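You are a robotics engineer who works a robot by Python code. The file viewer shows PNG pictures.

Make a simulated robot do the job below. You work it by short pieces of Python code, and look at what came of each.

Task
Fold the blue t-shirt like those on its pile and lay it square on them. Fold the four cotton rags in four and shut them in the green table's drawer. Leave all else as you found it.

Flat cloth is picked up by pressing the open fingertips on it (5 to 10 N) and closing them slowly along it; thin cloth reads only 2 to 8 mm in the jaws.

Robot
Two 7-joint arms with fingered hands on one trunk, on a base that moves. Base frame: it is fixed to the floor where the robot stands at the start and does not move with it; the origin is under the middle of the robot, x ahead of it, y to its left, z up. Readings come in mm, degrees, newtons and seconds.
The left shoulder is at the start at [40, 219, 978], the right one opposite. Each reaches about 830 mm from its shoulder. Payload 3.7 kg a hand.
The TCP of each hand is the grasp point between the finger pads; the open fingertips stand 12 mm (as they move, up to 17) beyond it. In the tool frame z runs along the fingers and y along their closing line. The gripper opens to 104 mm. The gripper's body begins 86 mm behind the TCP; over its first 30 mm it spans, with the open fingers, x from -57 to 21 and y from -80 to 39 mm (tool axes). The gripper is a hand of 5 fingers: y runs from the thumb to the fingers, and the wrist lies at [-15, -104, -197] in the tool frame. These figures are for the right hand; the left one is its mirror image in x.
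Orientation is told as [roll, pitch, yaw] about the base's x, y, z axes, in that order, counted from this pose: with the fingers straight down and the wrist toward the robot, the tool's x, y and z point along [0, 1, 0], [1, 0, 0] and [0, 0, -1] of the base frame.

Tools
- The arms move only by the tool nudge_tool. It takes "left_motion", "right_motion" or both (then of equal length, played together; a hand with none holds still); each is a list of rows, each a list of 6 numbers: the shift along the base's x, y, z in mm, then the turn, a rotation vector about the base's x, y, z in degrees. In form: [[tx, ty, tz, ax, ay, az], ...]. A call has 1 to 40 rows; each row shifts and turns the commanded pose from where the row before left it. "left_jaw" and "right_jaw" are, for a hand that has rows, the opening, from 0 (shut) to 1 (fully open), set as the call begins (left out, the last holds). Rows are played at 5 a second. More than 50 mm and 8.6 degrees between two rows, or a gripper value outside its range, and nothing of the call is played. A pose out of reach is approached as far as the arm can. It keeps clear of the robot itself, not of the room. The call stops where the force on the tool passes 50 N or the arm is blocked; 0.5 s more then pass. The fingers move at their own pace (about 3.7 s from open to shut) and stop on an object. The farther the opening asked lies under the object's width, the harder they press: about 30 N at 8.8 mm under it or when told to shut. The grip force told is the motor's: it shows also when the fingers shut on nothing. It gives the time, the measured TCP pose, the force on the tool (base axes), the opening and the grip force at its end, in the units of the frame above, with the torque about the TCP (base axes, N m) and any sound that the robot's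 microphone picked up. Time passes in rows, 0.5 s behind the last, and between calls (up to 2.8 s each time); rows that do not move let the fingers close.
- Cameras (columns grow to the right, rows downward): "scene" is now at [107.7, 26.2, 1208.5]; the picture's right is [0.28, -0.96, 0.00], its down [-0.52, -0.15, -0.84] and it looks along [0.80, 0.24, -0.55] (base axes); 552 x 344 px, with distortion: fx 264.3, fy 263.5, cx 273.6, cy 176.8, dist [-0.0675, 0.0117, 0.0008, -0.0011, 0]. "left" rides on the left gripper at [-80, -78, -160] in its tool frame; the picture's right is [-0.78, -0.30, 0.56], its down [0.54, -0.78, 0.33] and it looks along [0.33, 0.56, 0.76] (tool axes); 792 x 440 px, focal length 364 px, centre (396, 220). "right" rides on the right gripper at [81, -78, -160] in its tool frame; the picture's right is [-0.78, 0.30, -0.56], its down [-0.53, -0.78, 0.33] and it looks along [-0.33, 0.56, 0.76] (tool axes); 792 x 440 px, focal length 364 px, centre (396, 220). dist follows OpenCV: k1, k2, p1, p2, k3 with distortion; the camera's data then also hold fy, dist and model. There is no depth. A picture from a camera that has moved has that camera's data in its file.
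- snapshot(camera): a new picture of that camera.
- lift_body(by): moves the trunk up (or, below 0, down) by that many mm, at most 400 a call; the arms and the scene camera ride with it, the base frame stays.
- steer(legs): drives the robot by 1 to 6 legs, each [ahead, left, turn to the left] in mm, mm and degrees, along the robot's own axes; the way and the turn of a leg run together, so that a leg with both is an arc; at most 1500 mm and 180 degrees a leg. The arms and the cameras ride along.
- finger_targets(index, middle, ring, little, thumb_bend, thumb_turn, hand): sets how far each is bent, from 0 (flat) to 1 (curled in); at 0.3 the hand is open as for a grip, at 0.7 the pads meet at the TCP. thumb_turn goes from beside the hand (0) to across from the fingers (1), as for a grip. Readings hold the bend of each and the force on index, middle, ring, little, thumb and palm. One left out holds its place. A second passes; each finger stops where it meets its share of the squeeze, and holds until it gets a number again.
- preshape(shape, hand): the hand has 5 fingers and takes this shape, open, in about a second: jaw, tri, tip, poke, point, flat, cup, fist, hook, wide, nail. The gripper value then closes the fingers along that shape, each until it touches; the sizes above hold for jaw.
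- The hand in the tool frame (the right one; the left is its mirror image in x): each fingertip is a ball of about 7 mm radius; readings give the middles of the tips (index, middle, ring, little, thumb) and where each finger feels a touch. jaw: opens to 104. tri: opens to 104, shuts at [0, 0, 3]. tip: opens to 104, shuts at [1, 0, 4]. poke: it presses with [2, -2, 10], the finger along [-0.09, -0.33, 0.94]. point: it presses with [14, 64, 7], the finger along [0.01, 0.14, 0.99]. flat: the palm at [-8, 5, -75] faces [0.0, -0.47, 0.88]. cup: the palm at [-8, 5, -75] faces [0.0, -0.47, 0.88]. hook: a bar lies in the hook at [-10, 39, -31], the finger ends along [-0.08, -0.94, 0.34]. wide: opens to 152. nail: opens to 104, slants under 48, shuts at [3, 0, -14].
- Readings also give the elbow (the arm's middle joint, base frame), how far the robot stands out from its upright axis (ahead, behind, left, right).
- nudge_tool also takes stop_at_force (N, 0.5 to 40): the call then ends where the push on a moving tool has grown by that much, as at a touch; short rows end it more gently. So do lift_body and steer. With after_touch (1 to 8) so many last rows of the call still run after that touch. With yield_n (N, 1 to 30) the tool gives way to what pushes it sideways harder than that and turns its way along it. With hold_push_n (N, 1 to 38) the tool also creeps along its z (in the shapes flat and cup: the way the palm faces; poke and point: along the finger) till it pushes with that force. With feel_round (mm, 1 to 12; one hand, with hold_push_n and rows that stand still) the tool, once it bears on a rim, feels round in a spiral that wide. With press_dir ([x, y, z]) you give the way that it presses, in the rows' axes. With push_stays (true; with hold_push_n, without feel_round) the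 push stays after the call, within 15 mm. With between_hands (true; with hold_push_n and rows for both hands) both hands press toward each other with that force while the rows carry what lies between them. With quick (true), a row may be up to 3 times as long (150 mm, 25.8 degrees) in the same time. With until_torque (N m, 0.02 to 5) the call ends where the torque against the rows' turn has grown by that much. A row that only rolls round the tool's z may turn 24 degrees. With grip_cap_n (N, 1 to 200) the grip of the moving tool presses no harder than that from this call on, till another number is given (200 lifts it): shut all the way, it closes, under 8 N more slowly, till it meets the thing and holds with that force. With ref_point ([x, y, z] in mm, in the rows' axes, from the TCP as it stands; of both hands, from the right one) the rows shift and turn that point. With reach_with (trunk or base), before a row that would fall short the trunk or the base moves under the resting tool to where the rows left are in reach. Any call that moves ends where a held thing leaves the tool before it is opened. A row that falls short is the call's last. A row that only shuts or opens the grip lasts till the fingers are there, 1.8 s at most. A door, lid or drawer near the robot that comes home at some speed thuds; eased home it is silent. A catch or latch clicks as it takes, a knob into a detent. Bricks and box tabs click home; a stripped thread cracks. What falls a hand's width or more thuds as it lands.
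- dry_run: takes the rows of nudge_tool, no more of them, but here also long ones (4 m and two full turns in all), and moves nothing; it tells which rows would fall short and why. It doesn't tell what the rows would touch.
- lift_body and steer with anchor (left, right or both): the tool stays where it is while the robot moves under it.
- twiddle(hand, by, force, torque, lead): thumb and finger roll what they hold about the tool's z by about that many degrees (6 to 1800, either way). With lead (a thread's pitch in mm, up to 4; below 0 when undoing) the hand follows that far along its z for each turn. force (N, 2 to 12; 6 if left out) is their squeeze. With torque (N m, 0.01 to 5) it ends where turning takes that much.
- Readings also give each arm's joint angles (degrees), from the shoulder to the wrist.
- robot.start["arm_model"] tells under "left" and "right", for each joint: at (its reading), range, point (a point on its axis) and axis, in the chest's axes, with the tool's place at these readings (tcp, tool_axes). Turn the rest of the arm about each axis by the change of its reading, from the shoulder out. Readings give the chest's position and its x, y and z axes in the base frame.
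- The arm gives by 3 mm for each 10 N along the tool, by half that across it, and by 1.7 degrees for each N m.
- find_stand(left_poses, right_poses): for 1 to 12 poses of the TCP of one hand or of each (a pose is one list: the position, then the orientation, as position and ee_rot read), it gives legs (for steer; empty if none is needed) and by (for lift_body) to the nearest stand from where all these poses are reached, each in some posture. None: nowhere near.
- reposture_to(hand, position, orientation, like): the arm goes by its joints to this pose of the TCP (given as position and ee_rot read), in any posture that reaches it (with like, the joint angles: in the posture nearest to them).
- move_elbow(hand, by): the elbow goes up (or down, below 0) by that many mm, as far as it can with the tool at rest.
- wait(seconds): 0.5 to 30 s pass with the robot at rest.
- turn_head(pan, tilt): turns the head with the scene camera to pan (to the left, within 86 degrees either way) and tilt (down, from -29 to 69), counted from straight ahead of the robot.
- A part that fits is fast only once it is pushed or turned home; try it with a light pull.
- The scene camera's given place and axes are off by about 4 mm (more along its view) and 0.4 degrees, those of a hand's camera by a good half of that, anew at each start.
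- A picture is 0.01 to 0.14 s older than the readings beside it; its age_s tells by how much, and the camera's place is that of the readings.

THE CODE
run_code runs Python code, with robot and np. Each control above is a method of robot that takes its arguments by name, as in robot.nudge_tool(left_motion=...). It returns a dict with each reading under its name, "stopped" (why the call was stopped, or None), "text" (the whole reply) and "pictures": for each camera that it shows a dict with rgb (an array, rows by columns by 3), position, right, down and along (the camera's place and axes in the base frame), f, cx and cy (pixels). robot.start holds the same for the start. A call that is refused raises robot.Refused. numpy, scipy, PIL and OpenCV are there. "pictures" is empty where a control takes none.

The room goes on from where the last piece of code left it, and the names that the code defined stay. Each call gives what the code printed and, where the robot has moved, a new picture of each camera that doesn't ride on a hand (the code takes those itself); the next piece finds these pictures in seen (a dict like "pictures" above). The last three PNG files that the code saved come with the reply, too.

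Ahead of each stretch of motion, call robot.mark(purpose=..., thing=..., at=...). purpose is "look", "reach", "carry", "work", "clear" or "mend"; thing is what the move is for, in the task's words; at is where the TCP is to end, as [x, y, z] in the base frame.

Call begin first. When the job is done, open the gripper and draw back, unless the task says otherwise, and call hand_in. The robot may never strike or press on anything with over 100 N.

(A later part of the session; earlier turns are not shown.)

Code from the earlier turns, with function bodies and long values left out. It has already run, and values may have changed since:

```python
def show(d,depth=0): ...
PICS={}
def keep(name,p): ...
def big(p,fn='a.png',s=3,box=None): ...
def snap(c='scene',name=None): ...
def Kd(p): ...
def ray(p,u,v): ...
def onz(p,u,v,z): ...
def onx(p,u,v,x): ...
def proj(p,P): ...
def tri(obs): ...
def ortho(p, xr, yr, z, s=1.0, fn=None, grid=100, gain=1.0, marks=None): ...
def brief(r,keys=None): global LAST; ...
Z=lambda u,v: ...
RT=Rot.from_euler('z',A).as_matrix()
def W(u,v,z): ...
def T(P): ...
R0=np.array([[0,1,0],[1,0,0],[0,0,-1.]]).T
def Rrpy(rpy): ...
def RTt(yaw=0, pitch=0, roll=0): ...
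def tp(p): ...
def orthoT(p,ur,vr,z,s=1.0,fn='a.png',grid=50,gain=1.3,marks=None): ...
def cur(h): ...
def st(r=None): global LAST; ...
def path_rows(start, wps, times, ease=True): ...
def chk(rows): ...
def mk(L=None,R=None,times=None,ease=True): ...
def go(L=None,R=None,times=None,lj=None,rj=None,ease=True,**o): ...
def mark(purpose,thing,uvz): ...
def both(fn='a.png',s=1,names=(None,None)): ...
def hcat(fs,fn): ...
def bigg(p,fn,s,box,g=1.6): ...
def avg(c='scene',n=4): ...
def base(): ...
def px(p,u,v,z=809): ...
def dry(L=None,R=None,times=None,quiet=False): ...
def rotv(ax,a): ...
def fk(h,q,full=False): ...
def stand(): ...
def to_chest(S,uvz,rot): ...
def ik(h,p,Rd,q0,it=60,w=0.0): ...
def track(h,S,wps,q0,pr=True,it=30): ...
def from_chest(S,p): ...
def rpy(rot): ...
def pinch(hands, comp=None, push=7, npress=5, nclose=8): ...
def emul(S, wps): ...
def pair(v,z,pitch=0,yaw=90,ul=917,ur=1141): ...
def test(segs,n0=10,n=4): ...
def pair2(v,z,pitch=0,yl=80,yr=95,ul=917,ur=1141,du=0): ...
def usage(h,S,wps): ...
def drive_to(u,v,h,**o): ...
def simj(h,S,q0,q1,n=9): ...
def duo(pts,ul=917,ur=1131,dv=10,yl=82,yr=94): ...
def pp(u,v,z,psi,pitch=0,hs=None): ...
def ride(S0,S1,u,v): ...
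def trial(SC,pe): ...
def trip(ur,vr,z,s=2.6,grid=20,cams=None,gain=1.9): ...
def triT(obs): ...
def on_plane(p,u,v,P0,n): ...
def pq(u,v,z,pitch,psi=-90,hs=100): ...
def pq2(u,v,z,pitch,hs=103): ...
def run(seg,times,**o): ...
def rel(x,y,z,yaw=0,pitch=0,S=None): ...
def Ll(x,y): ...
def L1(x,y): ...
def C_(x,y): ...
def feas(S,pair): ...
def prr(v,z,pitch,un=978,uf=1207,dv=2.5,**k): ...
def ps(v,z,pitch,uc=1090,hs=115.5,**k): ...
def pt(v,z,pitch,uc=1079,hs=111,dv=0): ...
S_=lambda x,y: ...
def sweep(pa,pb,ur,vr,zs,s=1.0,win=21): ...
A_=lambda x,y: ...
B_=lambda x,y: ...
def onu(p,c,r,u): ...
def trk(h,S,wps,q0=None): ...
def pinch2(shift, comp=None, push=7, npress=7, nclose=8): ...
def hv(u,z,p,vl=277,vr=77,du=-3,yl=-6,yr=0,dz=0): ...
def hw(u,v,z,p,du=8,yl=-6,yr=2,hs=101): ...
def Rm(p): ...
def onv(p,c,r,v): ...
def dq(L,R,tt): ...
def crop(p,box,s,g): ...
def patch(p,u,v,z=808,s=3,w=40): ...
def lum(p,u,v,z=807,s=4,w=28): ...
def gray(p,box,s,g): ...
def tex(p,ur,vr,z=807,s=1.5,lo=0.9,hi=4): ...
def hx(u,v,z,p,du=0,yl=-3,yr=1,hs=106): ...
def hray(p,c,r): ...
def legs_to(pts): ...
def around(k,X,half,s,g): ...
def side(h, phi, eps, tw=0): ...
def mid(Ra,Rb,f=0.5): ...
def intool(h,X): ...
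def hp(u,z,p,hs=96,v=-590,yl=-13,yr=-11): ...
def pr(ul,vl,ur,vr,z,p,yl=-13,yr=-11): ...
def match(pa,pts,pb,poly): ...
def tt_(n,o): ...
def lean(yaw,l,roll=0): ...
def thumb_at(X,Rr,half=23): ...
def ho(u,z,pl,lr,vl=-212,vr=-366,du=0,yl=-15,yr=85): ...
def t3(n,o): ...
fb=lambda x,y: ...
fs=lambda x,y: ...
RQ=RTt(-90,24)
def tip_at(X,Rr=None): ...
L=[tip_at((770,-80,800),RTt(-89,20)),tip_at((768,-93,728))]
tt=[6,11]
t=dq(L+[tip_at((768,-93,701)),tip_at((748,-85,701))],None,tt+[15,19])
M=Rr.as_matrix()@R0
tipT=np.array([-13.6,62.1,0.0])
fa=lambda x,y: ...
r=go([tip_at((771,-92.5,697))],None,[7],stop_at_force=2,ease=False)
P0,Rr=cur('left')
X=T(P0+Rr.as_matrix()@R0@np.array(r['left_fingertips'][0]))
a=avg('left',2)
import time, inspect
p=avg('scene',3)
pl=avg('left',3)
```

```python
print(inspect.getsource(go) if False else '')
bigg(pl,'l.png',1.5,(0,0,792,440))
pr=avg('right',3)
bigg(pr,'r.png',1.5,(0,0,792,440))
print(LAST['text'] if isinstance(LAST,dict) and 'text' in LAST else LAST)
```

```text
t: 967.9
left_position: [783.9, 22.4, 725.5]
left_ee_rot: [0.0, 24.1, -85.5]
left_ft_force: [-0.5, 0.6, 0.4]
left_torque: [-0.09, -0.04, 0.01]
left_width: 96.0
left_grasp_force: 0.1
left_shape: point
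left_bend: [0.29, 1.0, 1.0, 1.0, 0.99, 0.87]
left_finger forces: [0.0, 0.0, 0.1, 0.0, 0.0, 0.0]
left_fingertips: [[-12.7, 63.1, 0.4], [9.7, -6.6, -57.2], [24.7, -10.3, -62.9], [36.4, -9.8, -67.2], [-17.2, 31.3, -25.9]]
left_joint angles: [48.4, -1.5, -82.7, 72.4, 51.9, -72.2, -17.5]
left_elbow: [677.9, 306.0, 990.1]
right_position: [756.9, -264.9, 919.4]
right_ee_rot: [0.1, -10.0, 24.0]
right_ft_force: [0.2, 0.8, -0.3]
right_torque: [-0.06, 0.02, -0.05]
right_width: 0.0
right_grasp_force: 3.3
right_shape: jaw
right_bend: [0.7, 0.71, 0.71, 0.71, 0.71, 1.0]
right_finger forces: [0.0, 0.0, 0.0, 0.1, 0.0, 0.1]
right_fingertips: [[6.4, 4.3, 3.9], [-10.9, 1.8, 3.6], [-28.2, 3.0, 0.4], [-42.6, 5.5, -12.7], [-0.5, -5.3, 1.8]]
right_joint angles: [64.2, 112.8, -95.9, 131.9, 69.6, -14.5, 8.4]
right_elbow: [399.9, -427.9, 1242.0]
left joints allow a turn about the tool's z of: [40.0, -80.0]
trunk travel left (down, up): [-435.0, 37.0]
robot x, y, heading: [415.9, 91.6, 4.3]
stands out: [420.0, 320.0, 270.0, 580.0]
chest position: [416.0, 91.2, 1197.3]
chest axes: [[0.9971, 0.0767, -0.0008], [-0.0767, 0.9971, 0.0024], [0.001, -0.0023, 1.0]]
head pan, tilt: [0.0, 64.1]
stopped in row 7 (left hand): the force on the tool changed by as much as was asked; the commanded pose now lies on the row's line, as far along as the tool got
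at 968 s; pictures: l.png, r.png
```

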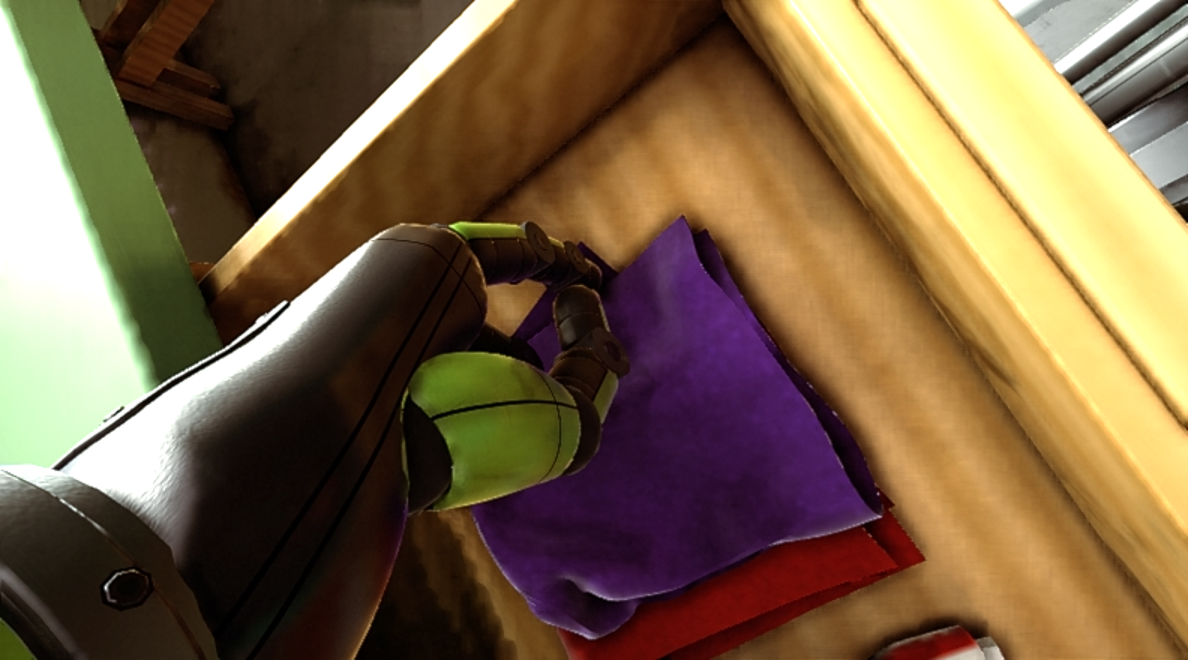

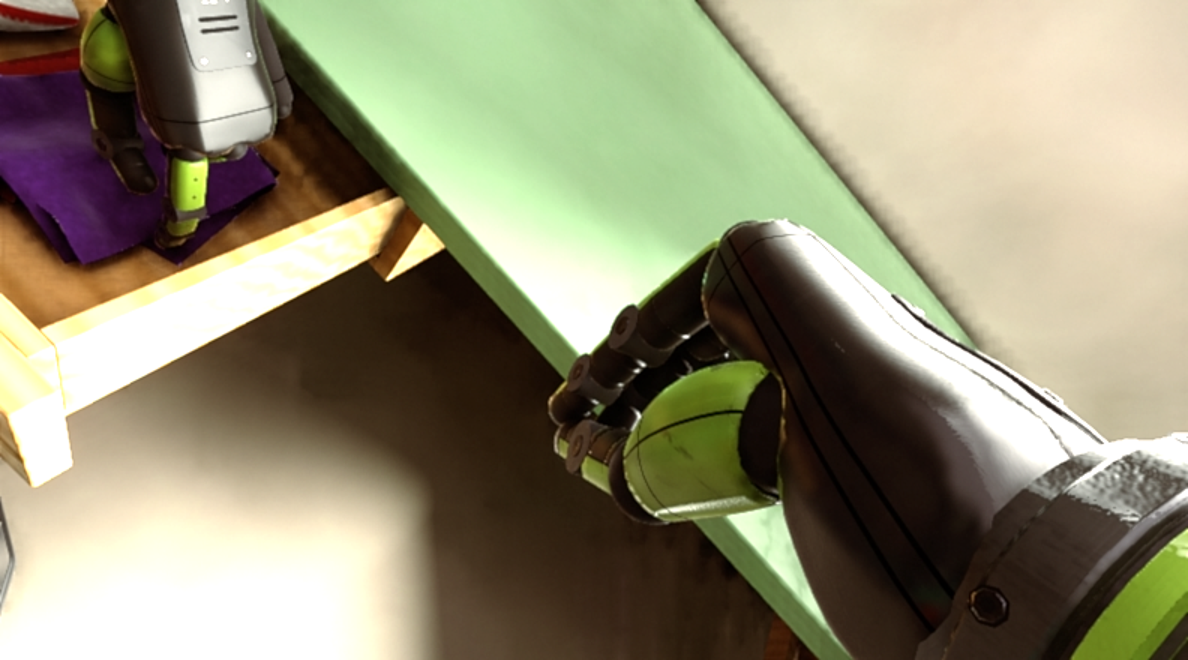

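```python
w=tip_at((751,-85,699.0)); print(w)
mark('work','purple cotton rag',w[0])
r=go([w],None,[7],hold_push_n=2.5,press_dir=[0,0,-1]); st(r)
print(r['left_finger forces'])
pl=avg('left',3); bigg(pl,'l.png',3,(260,80,620,330))
pr=avg('right',3); bigg(pr,'r.png',4,(0,0,280,220))
```

```text
((np.float64(764.6), np.float64(-28.26882708039448), np.float64(724.2583455350072)), Rotation.from_matrix(array([[ 6.69064223e-02,  9.97314477e-01,  2.97886584e-02],
                            [-9.11092111e-01,  7.32381971e-02, -4.05644343e-01],
                            [-4.06736643e-01, -2.77555756e-17,  9.13545458e-01]])))
t=969.8 stopped=None base(u,v,h)=[421.  61.],0.1 chestz=1197.3
  left: [764.8 -29.2 725.2] rot [  0.2  23.9 -90. ] F [1.0, 0.1, 3.0] w 96.0 g 0.0 ff [0.1, 0.0, 0.1, 0.0, 0.0, 0.1] elbow [694. 267. 984.]
  right: [ 735.5 -319.6  919.5] rot [  0.1 -10.   19.8] F [0.2, 0.8, 0.1] w 0.0 g 2.8 ff [0.0, 0.0, 0.0, 0.0, 0.1, 0.0] elbow [ 367. -456. 1242.]
  >> left joints allow a turn about the tool's z of: [50.0, -80.0]
t=969.8 stopped=None base(u,v,h)=[421.  61.],0.1 chestz=1197.3
  left: [764.8 -29.2 725.2] rot [  0.2  23.9 -90. ] F [1.0, 0.1, 3.0] w 96.0 g 0.0 ff [0.1, 0.0, 0.1, 0.0, 0.0, 0.1] elbow [694. 267. 984.]
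  right: [ 735.5 -319.6  919.5] rot [  0.1 -10.   19.8] F [0.2, 0.8, 0.1] w 0.0 g 2.8 ff [0.0, 0.0, 0.0, 0.0, 0.1, 0.0] elbow [ 367. -456. 1242.]
  >> left joints allow a turn about the tool's z of: [50.0, -80.0]
[0.1, 0.0, 0.1, 0.0, 0.0, 0.1]
at 970 s; pictures: scene, l.png, r.png
```

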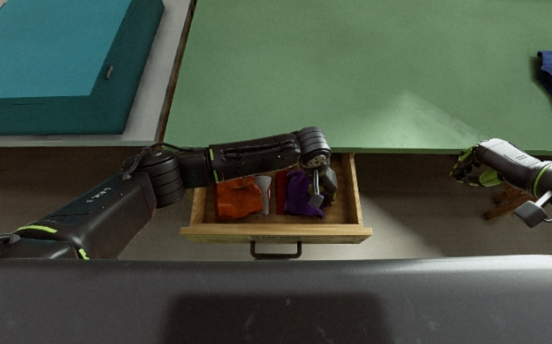

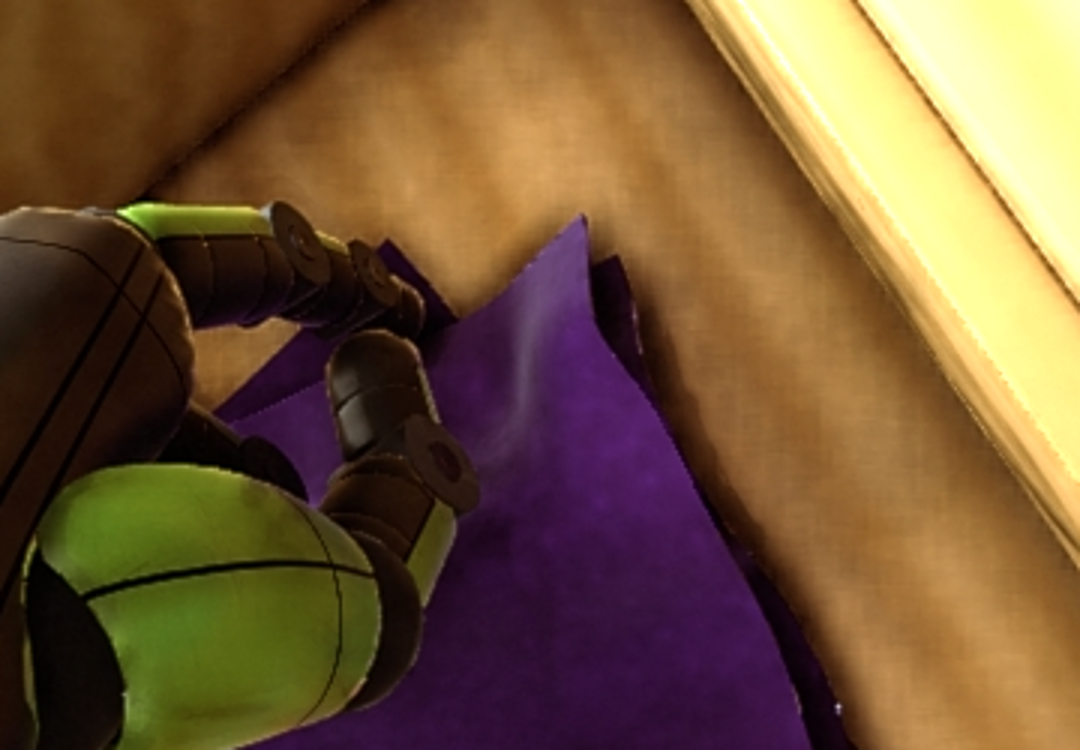

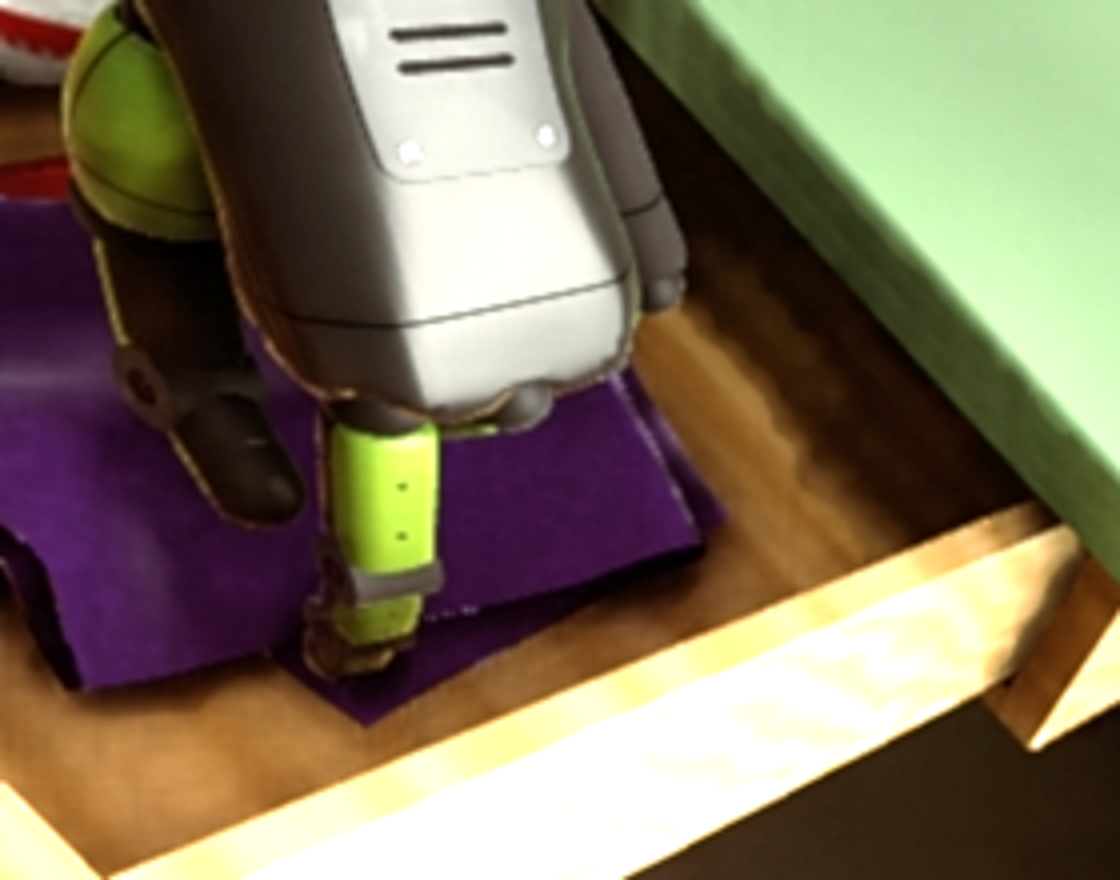

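```python
def L_(x,y): return (260+x/3,80+y/3)
def R_(x,y): return (x/4,y/4)
for nm,a,b in (('stray',L_(388,239),R_(367,724)),('top',L_(583,214),R_(84,688))):
    try:
        print(nm,triT([(pl,*a),(pr,*b)]))
    except Exception as e:
        print(e)
        try: print(nm,triT(pl,a,pr,b))
        except Exception as e: print(e)
```

```text
stray (array([ 745., -100.,  702.]), [array([-7.4,  3.5]), array([-6.2,  2.6])])
top (array([709., -77., 713.]), [array([-7.5,  3.1]), array([-7. ,  1.7])])
at 970 s; pictures: none, as the robot has not moved
```

```python
for nm,a,z in (('stray',L_(388,239),697),('stray',L_(388,239),702),('top',L_(583,214),703),('top',L_(583,214),713),('second',L_(617,256),697),('second',L_(617,256),702)):
    print(nm,z,np.round(px(pl,*a,z=z)))
for nm,a,z in (('stray',R_(367,724),697),('top',R_(84,688),703),('top',R_(84,688),713)):
    print('R',nm,z,np.round(px(pr,*a,z=z)))
p=avg('scene',4)
orthoT(p,(660,900),(-160,100),705,4,'o.png',grid=20,gain=2)
bigg(pl,'l.png',2.5,(280,80,680,440),2.2)
bigg(pr,'r.png',5,(0,60,220,220),2.4)
```

```text
stray 697 [ 742. -100.  697.]
stray 702 [740. -99. 702.]
top 703 [706. -79. 703.]
top 713 [704. -76. 713.]
second 697 [705. -70. 697.]
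second 702 [705. -69. 702.]
R stray 697 [752. -97. 697.]
R top 703 [716. -72. 703.]
R top 713 [713. -78. 713.]
at 970 s; pictures: o.png, l.png, r.png
```

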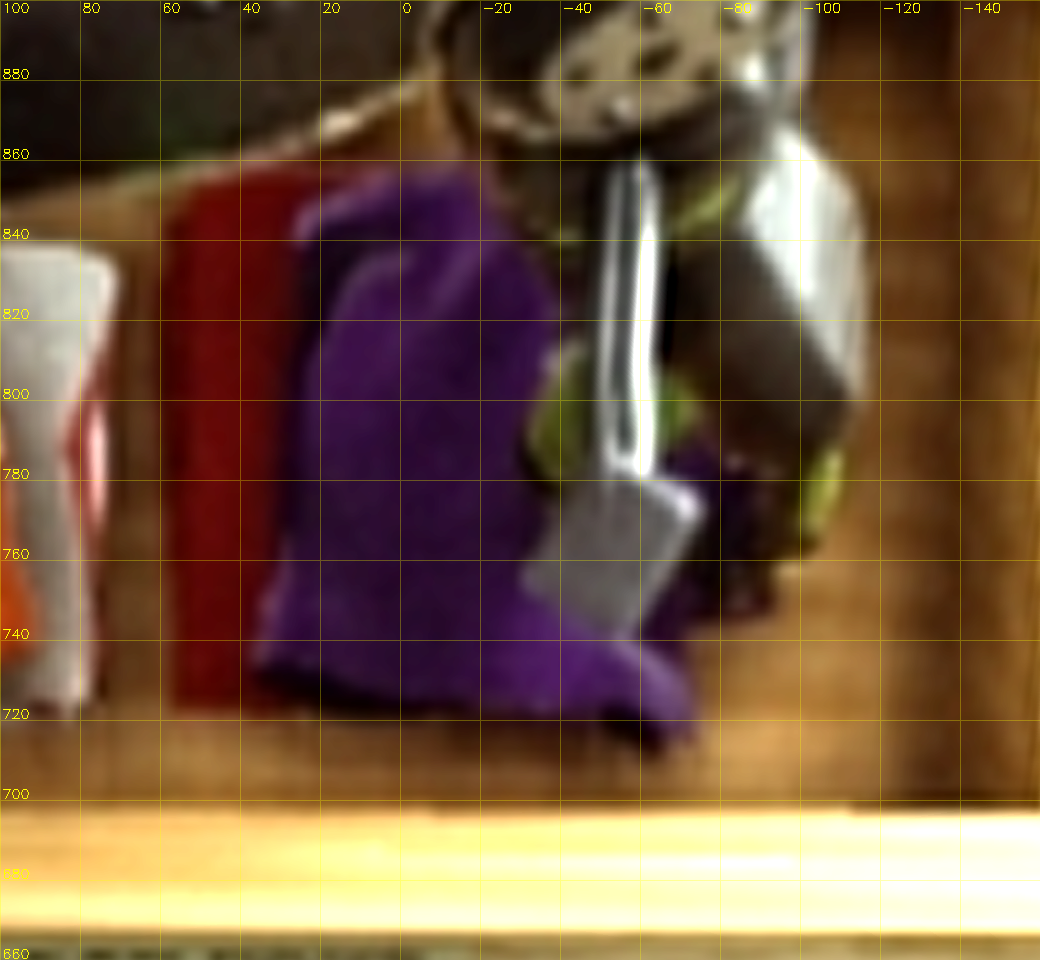

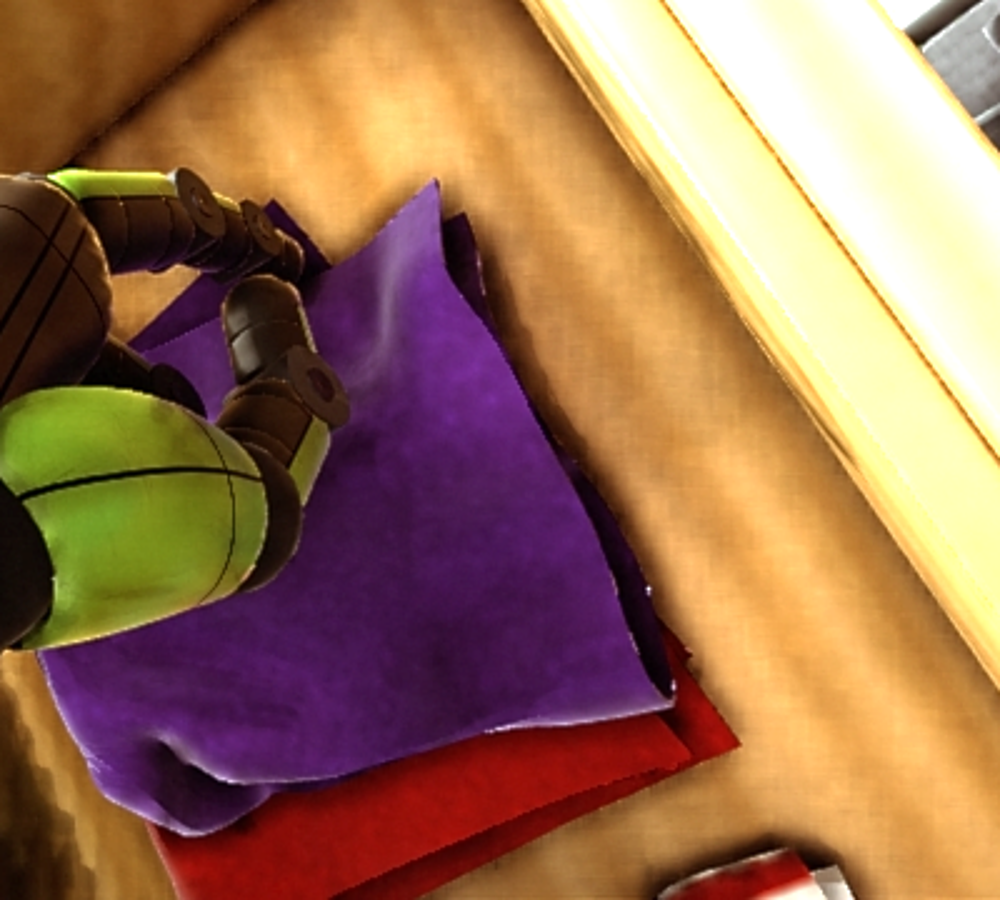

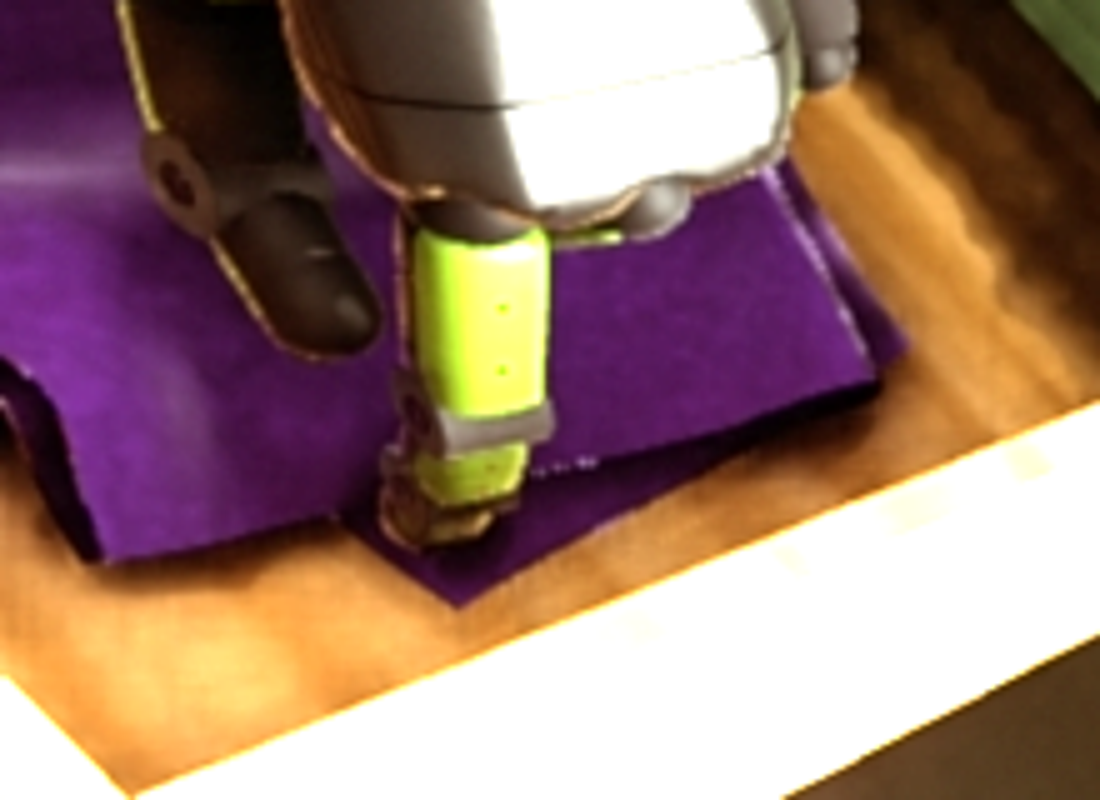

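```python
mark('work','purple cotton rag',tip_at((719,-66,699))[0])
Lw=[tip_at((751,-86,722)),tip_at((722,-67,730)),tip_at((719,-66,716))]
print(dq(Lw,None,[3,7,9]))
r=go(Lw,None,[3,7,9])
pl=avg('left',2); bigg(pl,'l.png',2.5,(280,80,680,440),2.2)
pr=avg('right',2); bigg(pr,'r.png',5,(0,60,220,220),2.4)
```

```text
every row is in reach
t=972.2 stopped=None base(u,v,h)=[421.  61.],0.1 chestz=1197.3
  left: [732.5  -8.2 739.3] rot [ -0.1  24.3 -90.1] F [0.1, 0.2, -0.3] w 0.0 g 0.1 ff [0.0, 0.0, 0.0, 0.0, 0.0, 0.0] elbow [689. 295. 978.]
  right: [ 735.5 -319.5  919.5] rot [  0.1 -10.   19.8] F [0.2, 0.6, -0.1] w 0.0 g 3.3 ff [0.1, 0.0, 0.1, 0.1, 0.0, 0.1] elbow [ 367. -456. 1242.]
  >> left joints allow a turn about the tool's z of: [70.0, -90.0]
at 972 s; pictures: scene, l.png, r.png
```

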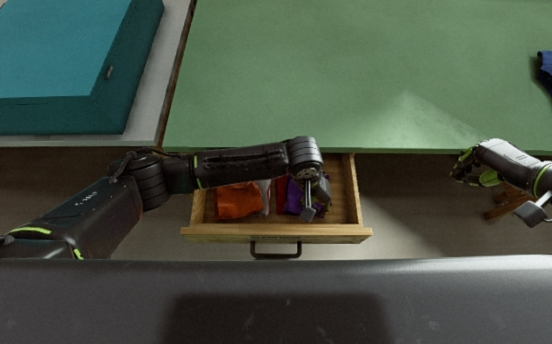

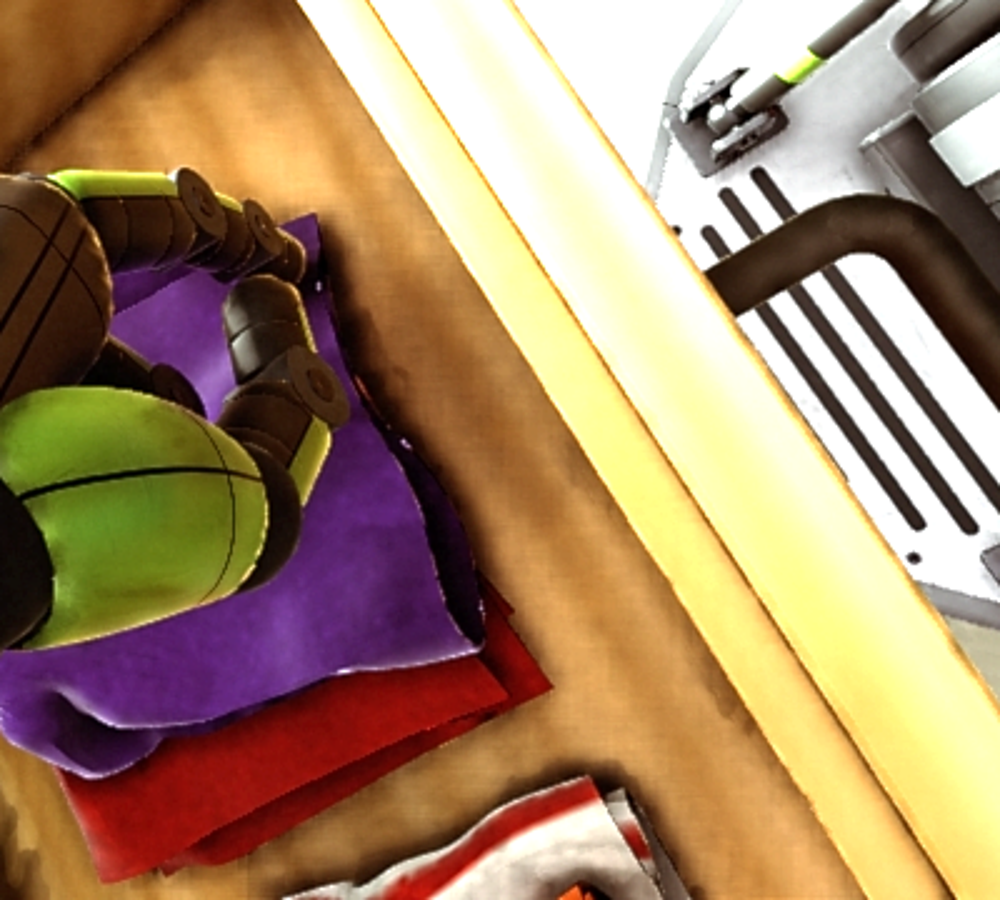

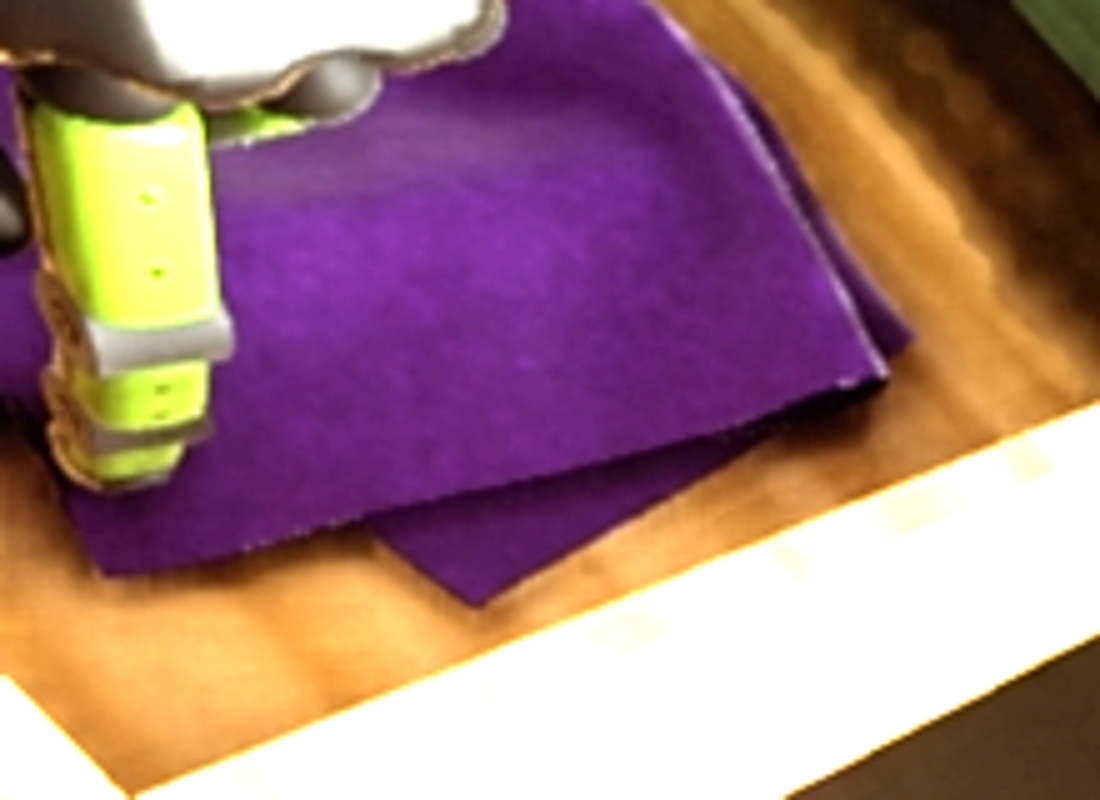

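```python
r=go([tip_at((719,-66,696))],None,[5],ease=False,stop_at_force=1.5)
print(r['left_fingertips'][0])
pl=avg('left',2); bigg(pl,'l.png',2.5,(280,80,680,440),2.2)
pr=avg('right',2); bigg(pr,'r.png',5,(0,60,220,220),2.4)
```

```text
t=973.8 stopped=stopped in row 5 (left hand): the force on the tool changed by as much as was asked; the commanded pose now lies on the row's line, as far along as the tool got base(u,v,h)=[421.  61.],0.1 chestz=1197.3
  left: [733.   -9.4 726.8] rot [ -0.3  23.9 -90.2] F [-0.3, 0.5, 0.4] w 96.0 g 0.1 ff [0.0, 0.0, 0.1, 0.0, 0.1, 0.0] elbow [685. 294. 974.]
  right: [ 735.5 -319.7  919.4] rot [  0.1 -10.   19.8] F [0.3, 0.8, 0.2] w 0.0 g 3.5 ff [0.0, 0.1, 0.0, 0.1, 0.0, 0.0] elbow [ 367. -456. 1242.]
  >> left joints allow a turn about the tool's z of: [70.0, -90.0]
  >> stopped in row 5 (left hand): the force on the tool changed by as much as was asked; the commanded pose now lies on the row's line, as far along as the tool got
[-13.8, 63.4, 0.5]
at 974 s; pictures: scene, l.png, r.png
```

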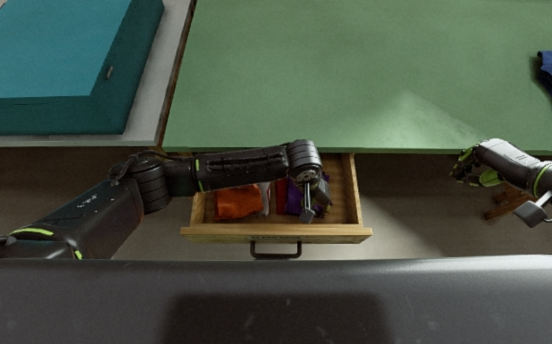

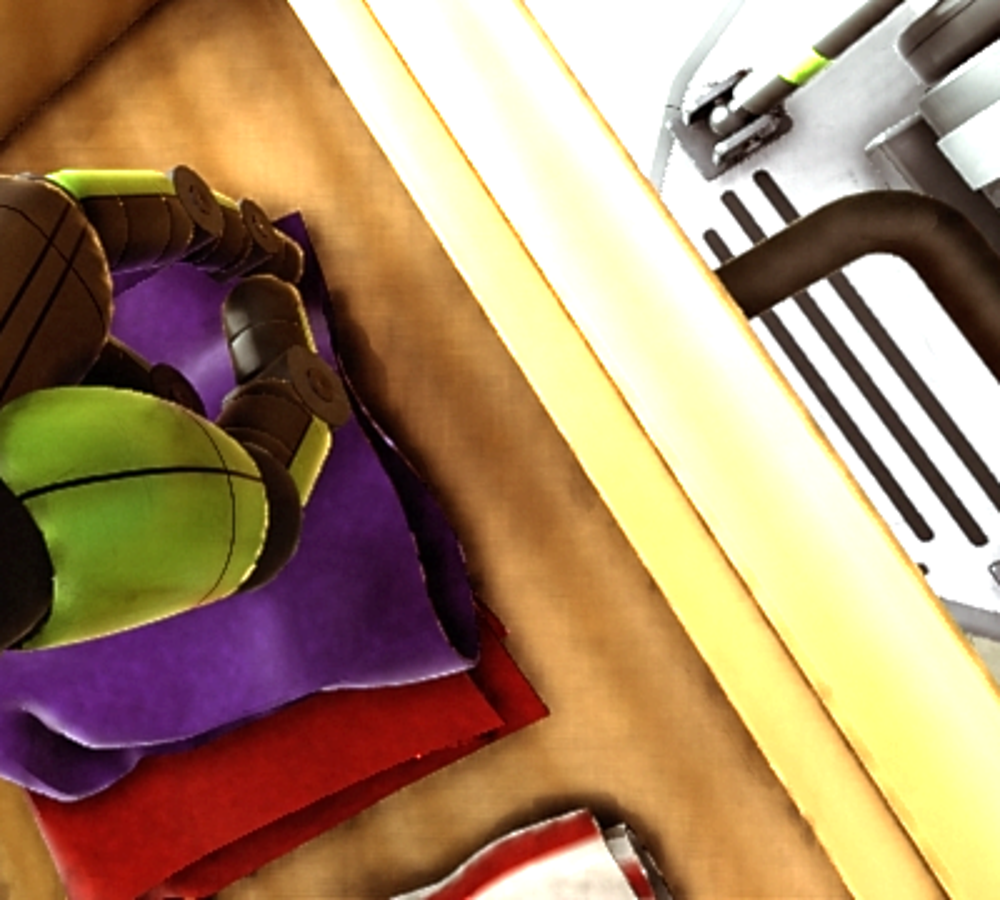

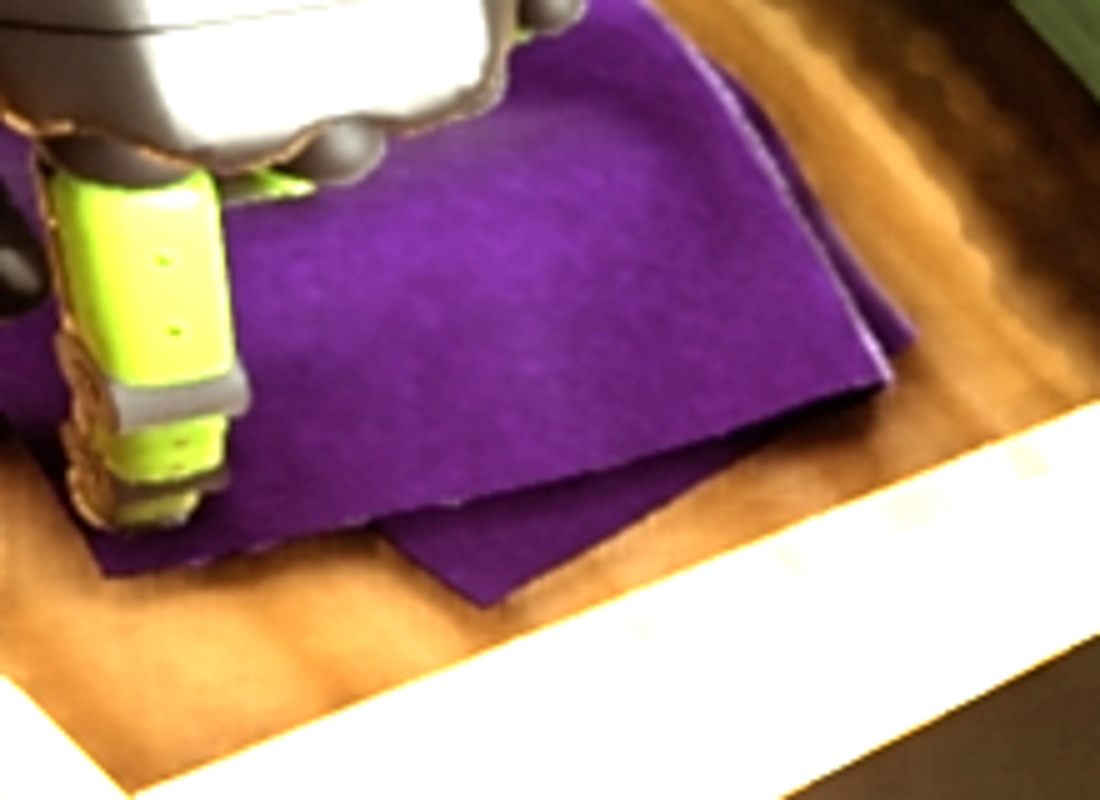

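```python
w=tip_at((728,-87,699.5))
mark('work','purple cotton rag',w[0])
r=go([w],None,[7],hold_push_n=2.5,press_dir=[0,0,-1])
pl=avg('left',2); bigg(pl,'l.png',2.5,(280,80,680,440),2.2)
pr=avg('right',2); bigg(pr,'r.png',5,(0,60,220,220),2.4)
```

```text
t=975.7 stopped=None base(u,v,h)=[421.  61.],0.1 chestz=1197.3
  left: [740.9 -30.3 726.2] rot [  0.1  23.9 -90.3] F [-0.8, 1.0, 2.8] w 0.0 g 0.2 ff [0.0, 0.1, 0.0, 0.1, 0.1, 0.0] elbow [688. 271. 976.]
  right: [ 735.3 -319.5  919.6] rot [  0.1 -10.   19.8] F [0.2, 0.9, 0.0] w 0.0 g 3.1 ff [0.0, 0.2, 0.0, 0.0, 0.0, 0.0] elbow [ 367. -456. 1242.]
  >> left joints allow a turn about the tool's z of: [60.0, -80.0]
at 976 s; pictures: scene, l.png, r.png
```

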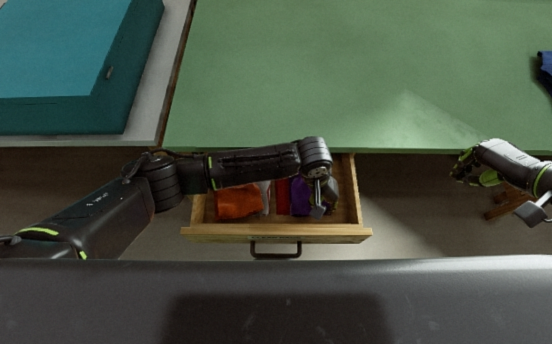

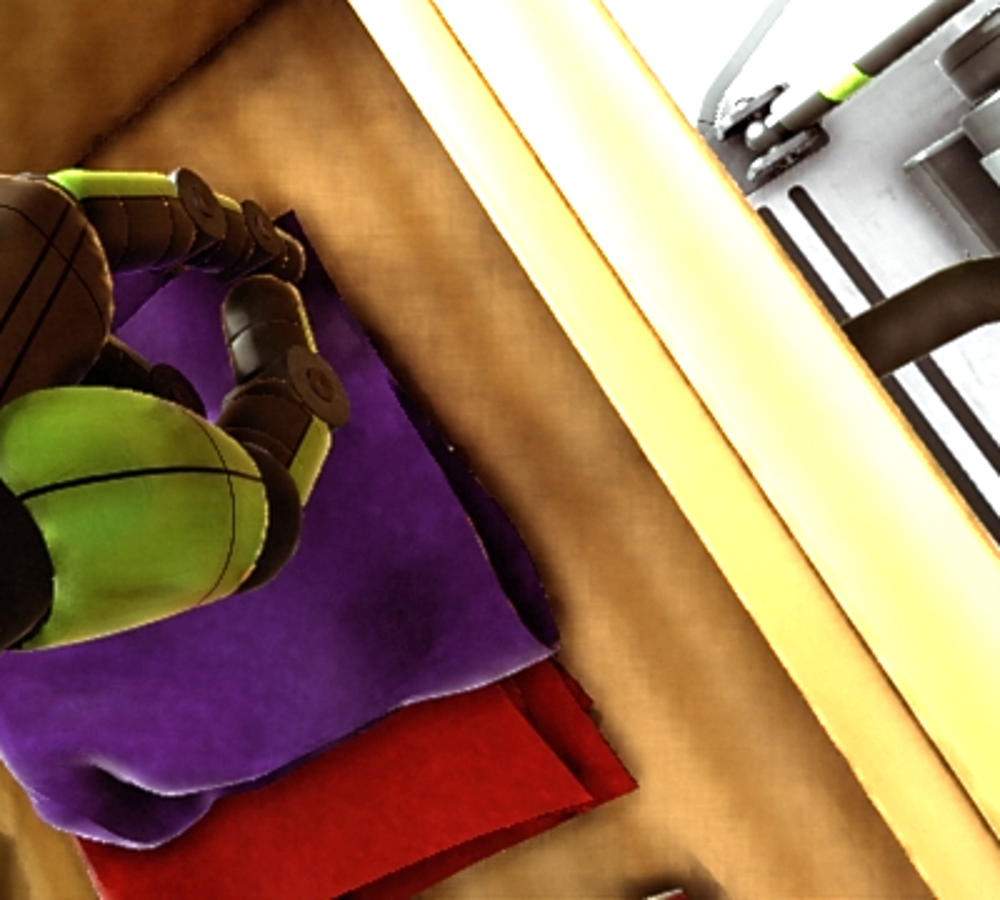

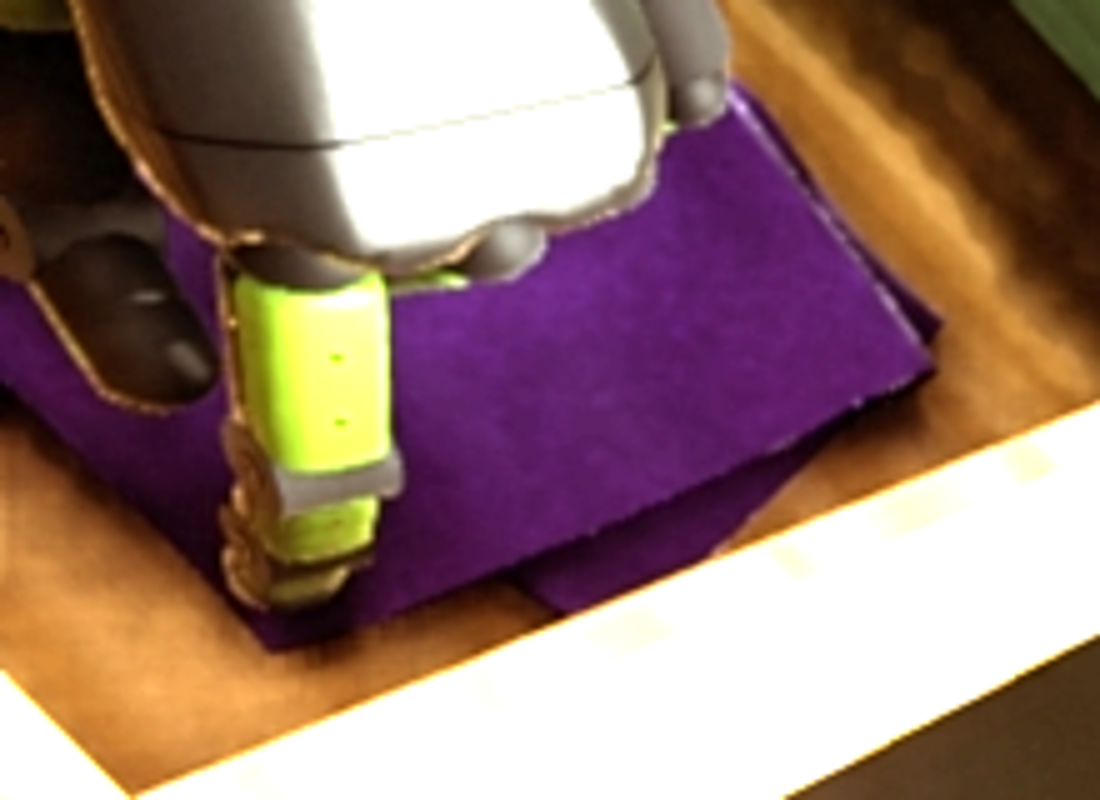

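```python
w=[tip_at((728,-86,730)),tip_at((750,-30,810))]
mark('clear','purple cotton rag',w[-1][0])
print(dq(w,None,[3,8]))
r=go(w,None,[3,8])
pl=avg('left',3); bigg(pl,'l.png',2.5,(200,60,640,420),2.0)
pr=avg('right',3); bigg(pr,'r.png',5,(0,40,220,220),2.4)
p=avg('scene',4)
orthoT(p,(660,900),(-160,100),705,4,'o.png',grid=20,gain=2)
```

```text
every row is in reach
t=977.7 stopped=None base(u,v,h)=[421.  61.],0.1 chestz=1197.3
  left: [764.   26.6 834.2] rot [  0.2  24.  -89.8] F [-0.2, 0.4, -0.4] w 0.0 g 0.0 ff [0.0, 0.1, 0.0, 0.1, 0.1, 0.0] elbow [ 715.  327. 1014.]
  right: [ 735.6 -319.2  919.5] rot [  0.1 -10.   19.8] F [0.4, 0.8, 0.0] w 0.0 g 2.9 ff [0.1, 0.0, 0.0, 0.0, 0.0, 0.1] elbow [ 367. -456. 1242.]
  >> left joints allow a turn about the tool's z of: [110.0, -70.0]
at 978 s; pictures: scene, l.png, r.png, o.png
```

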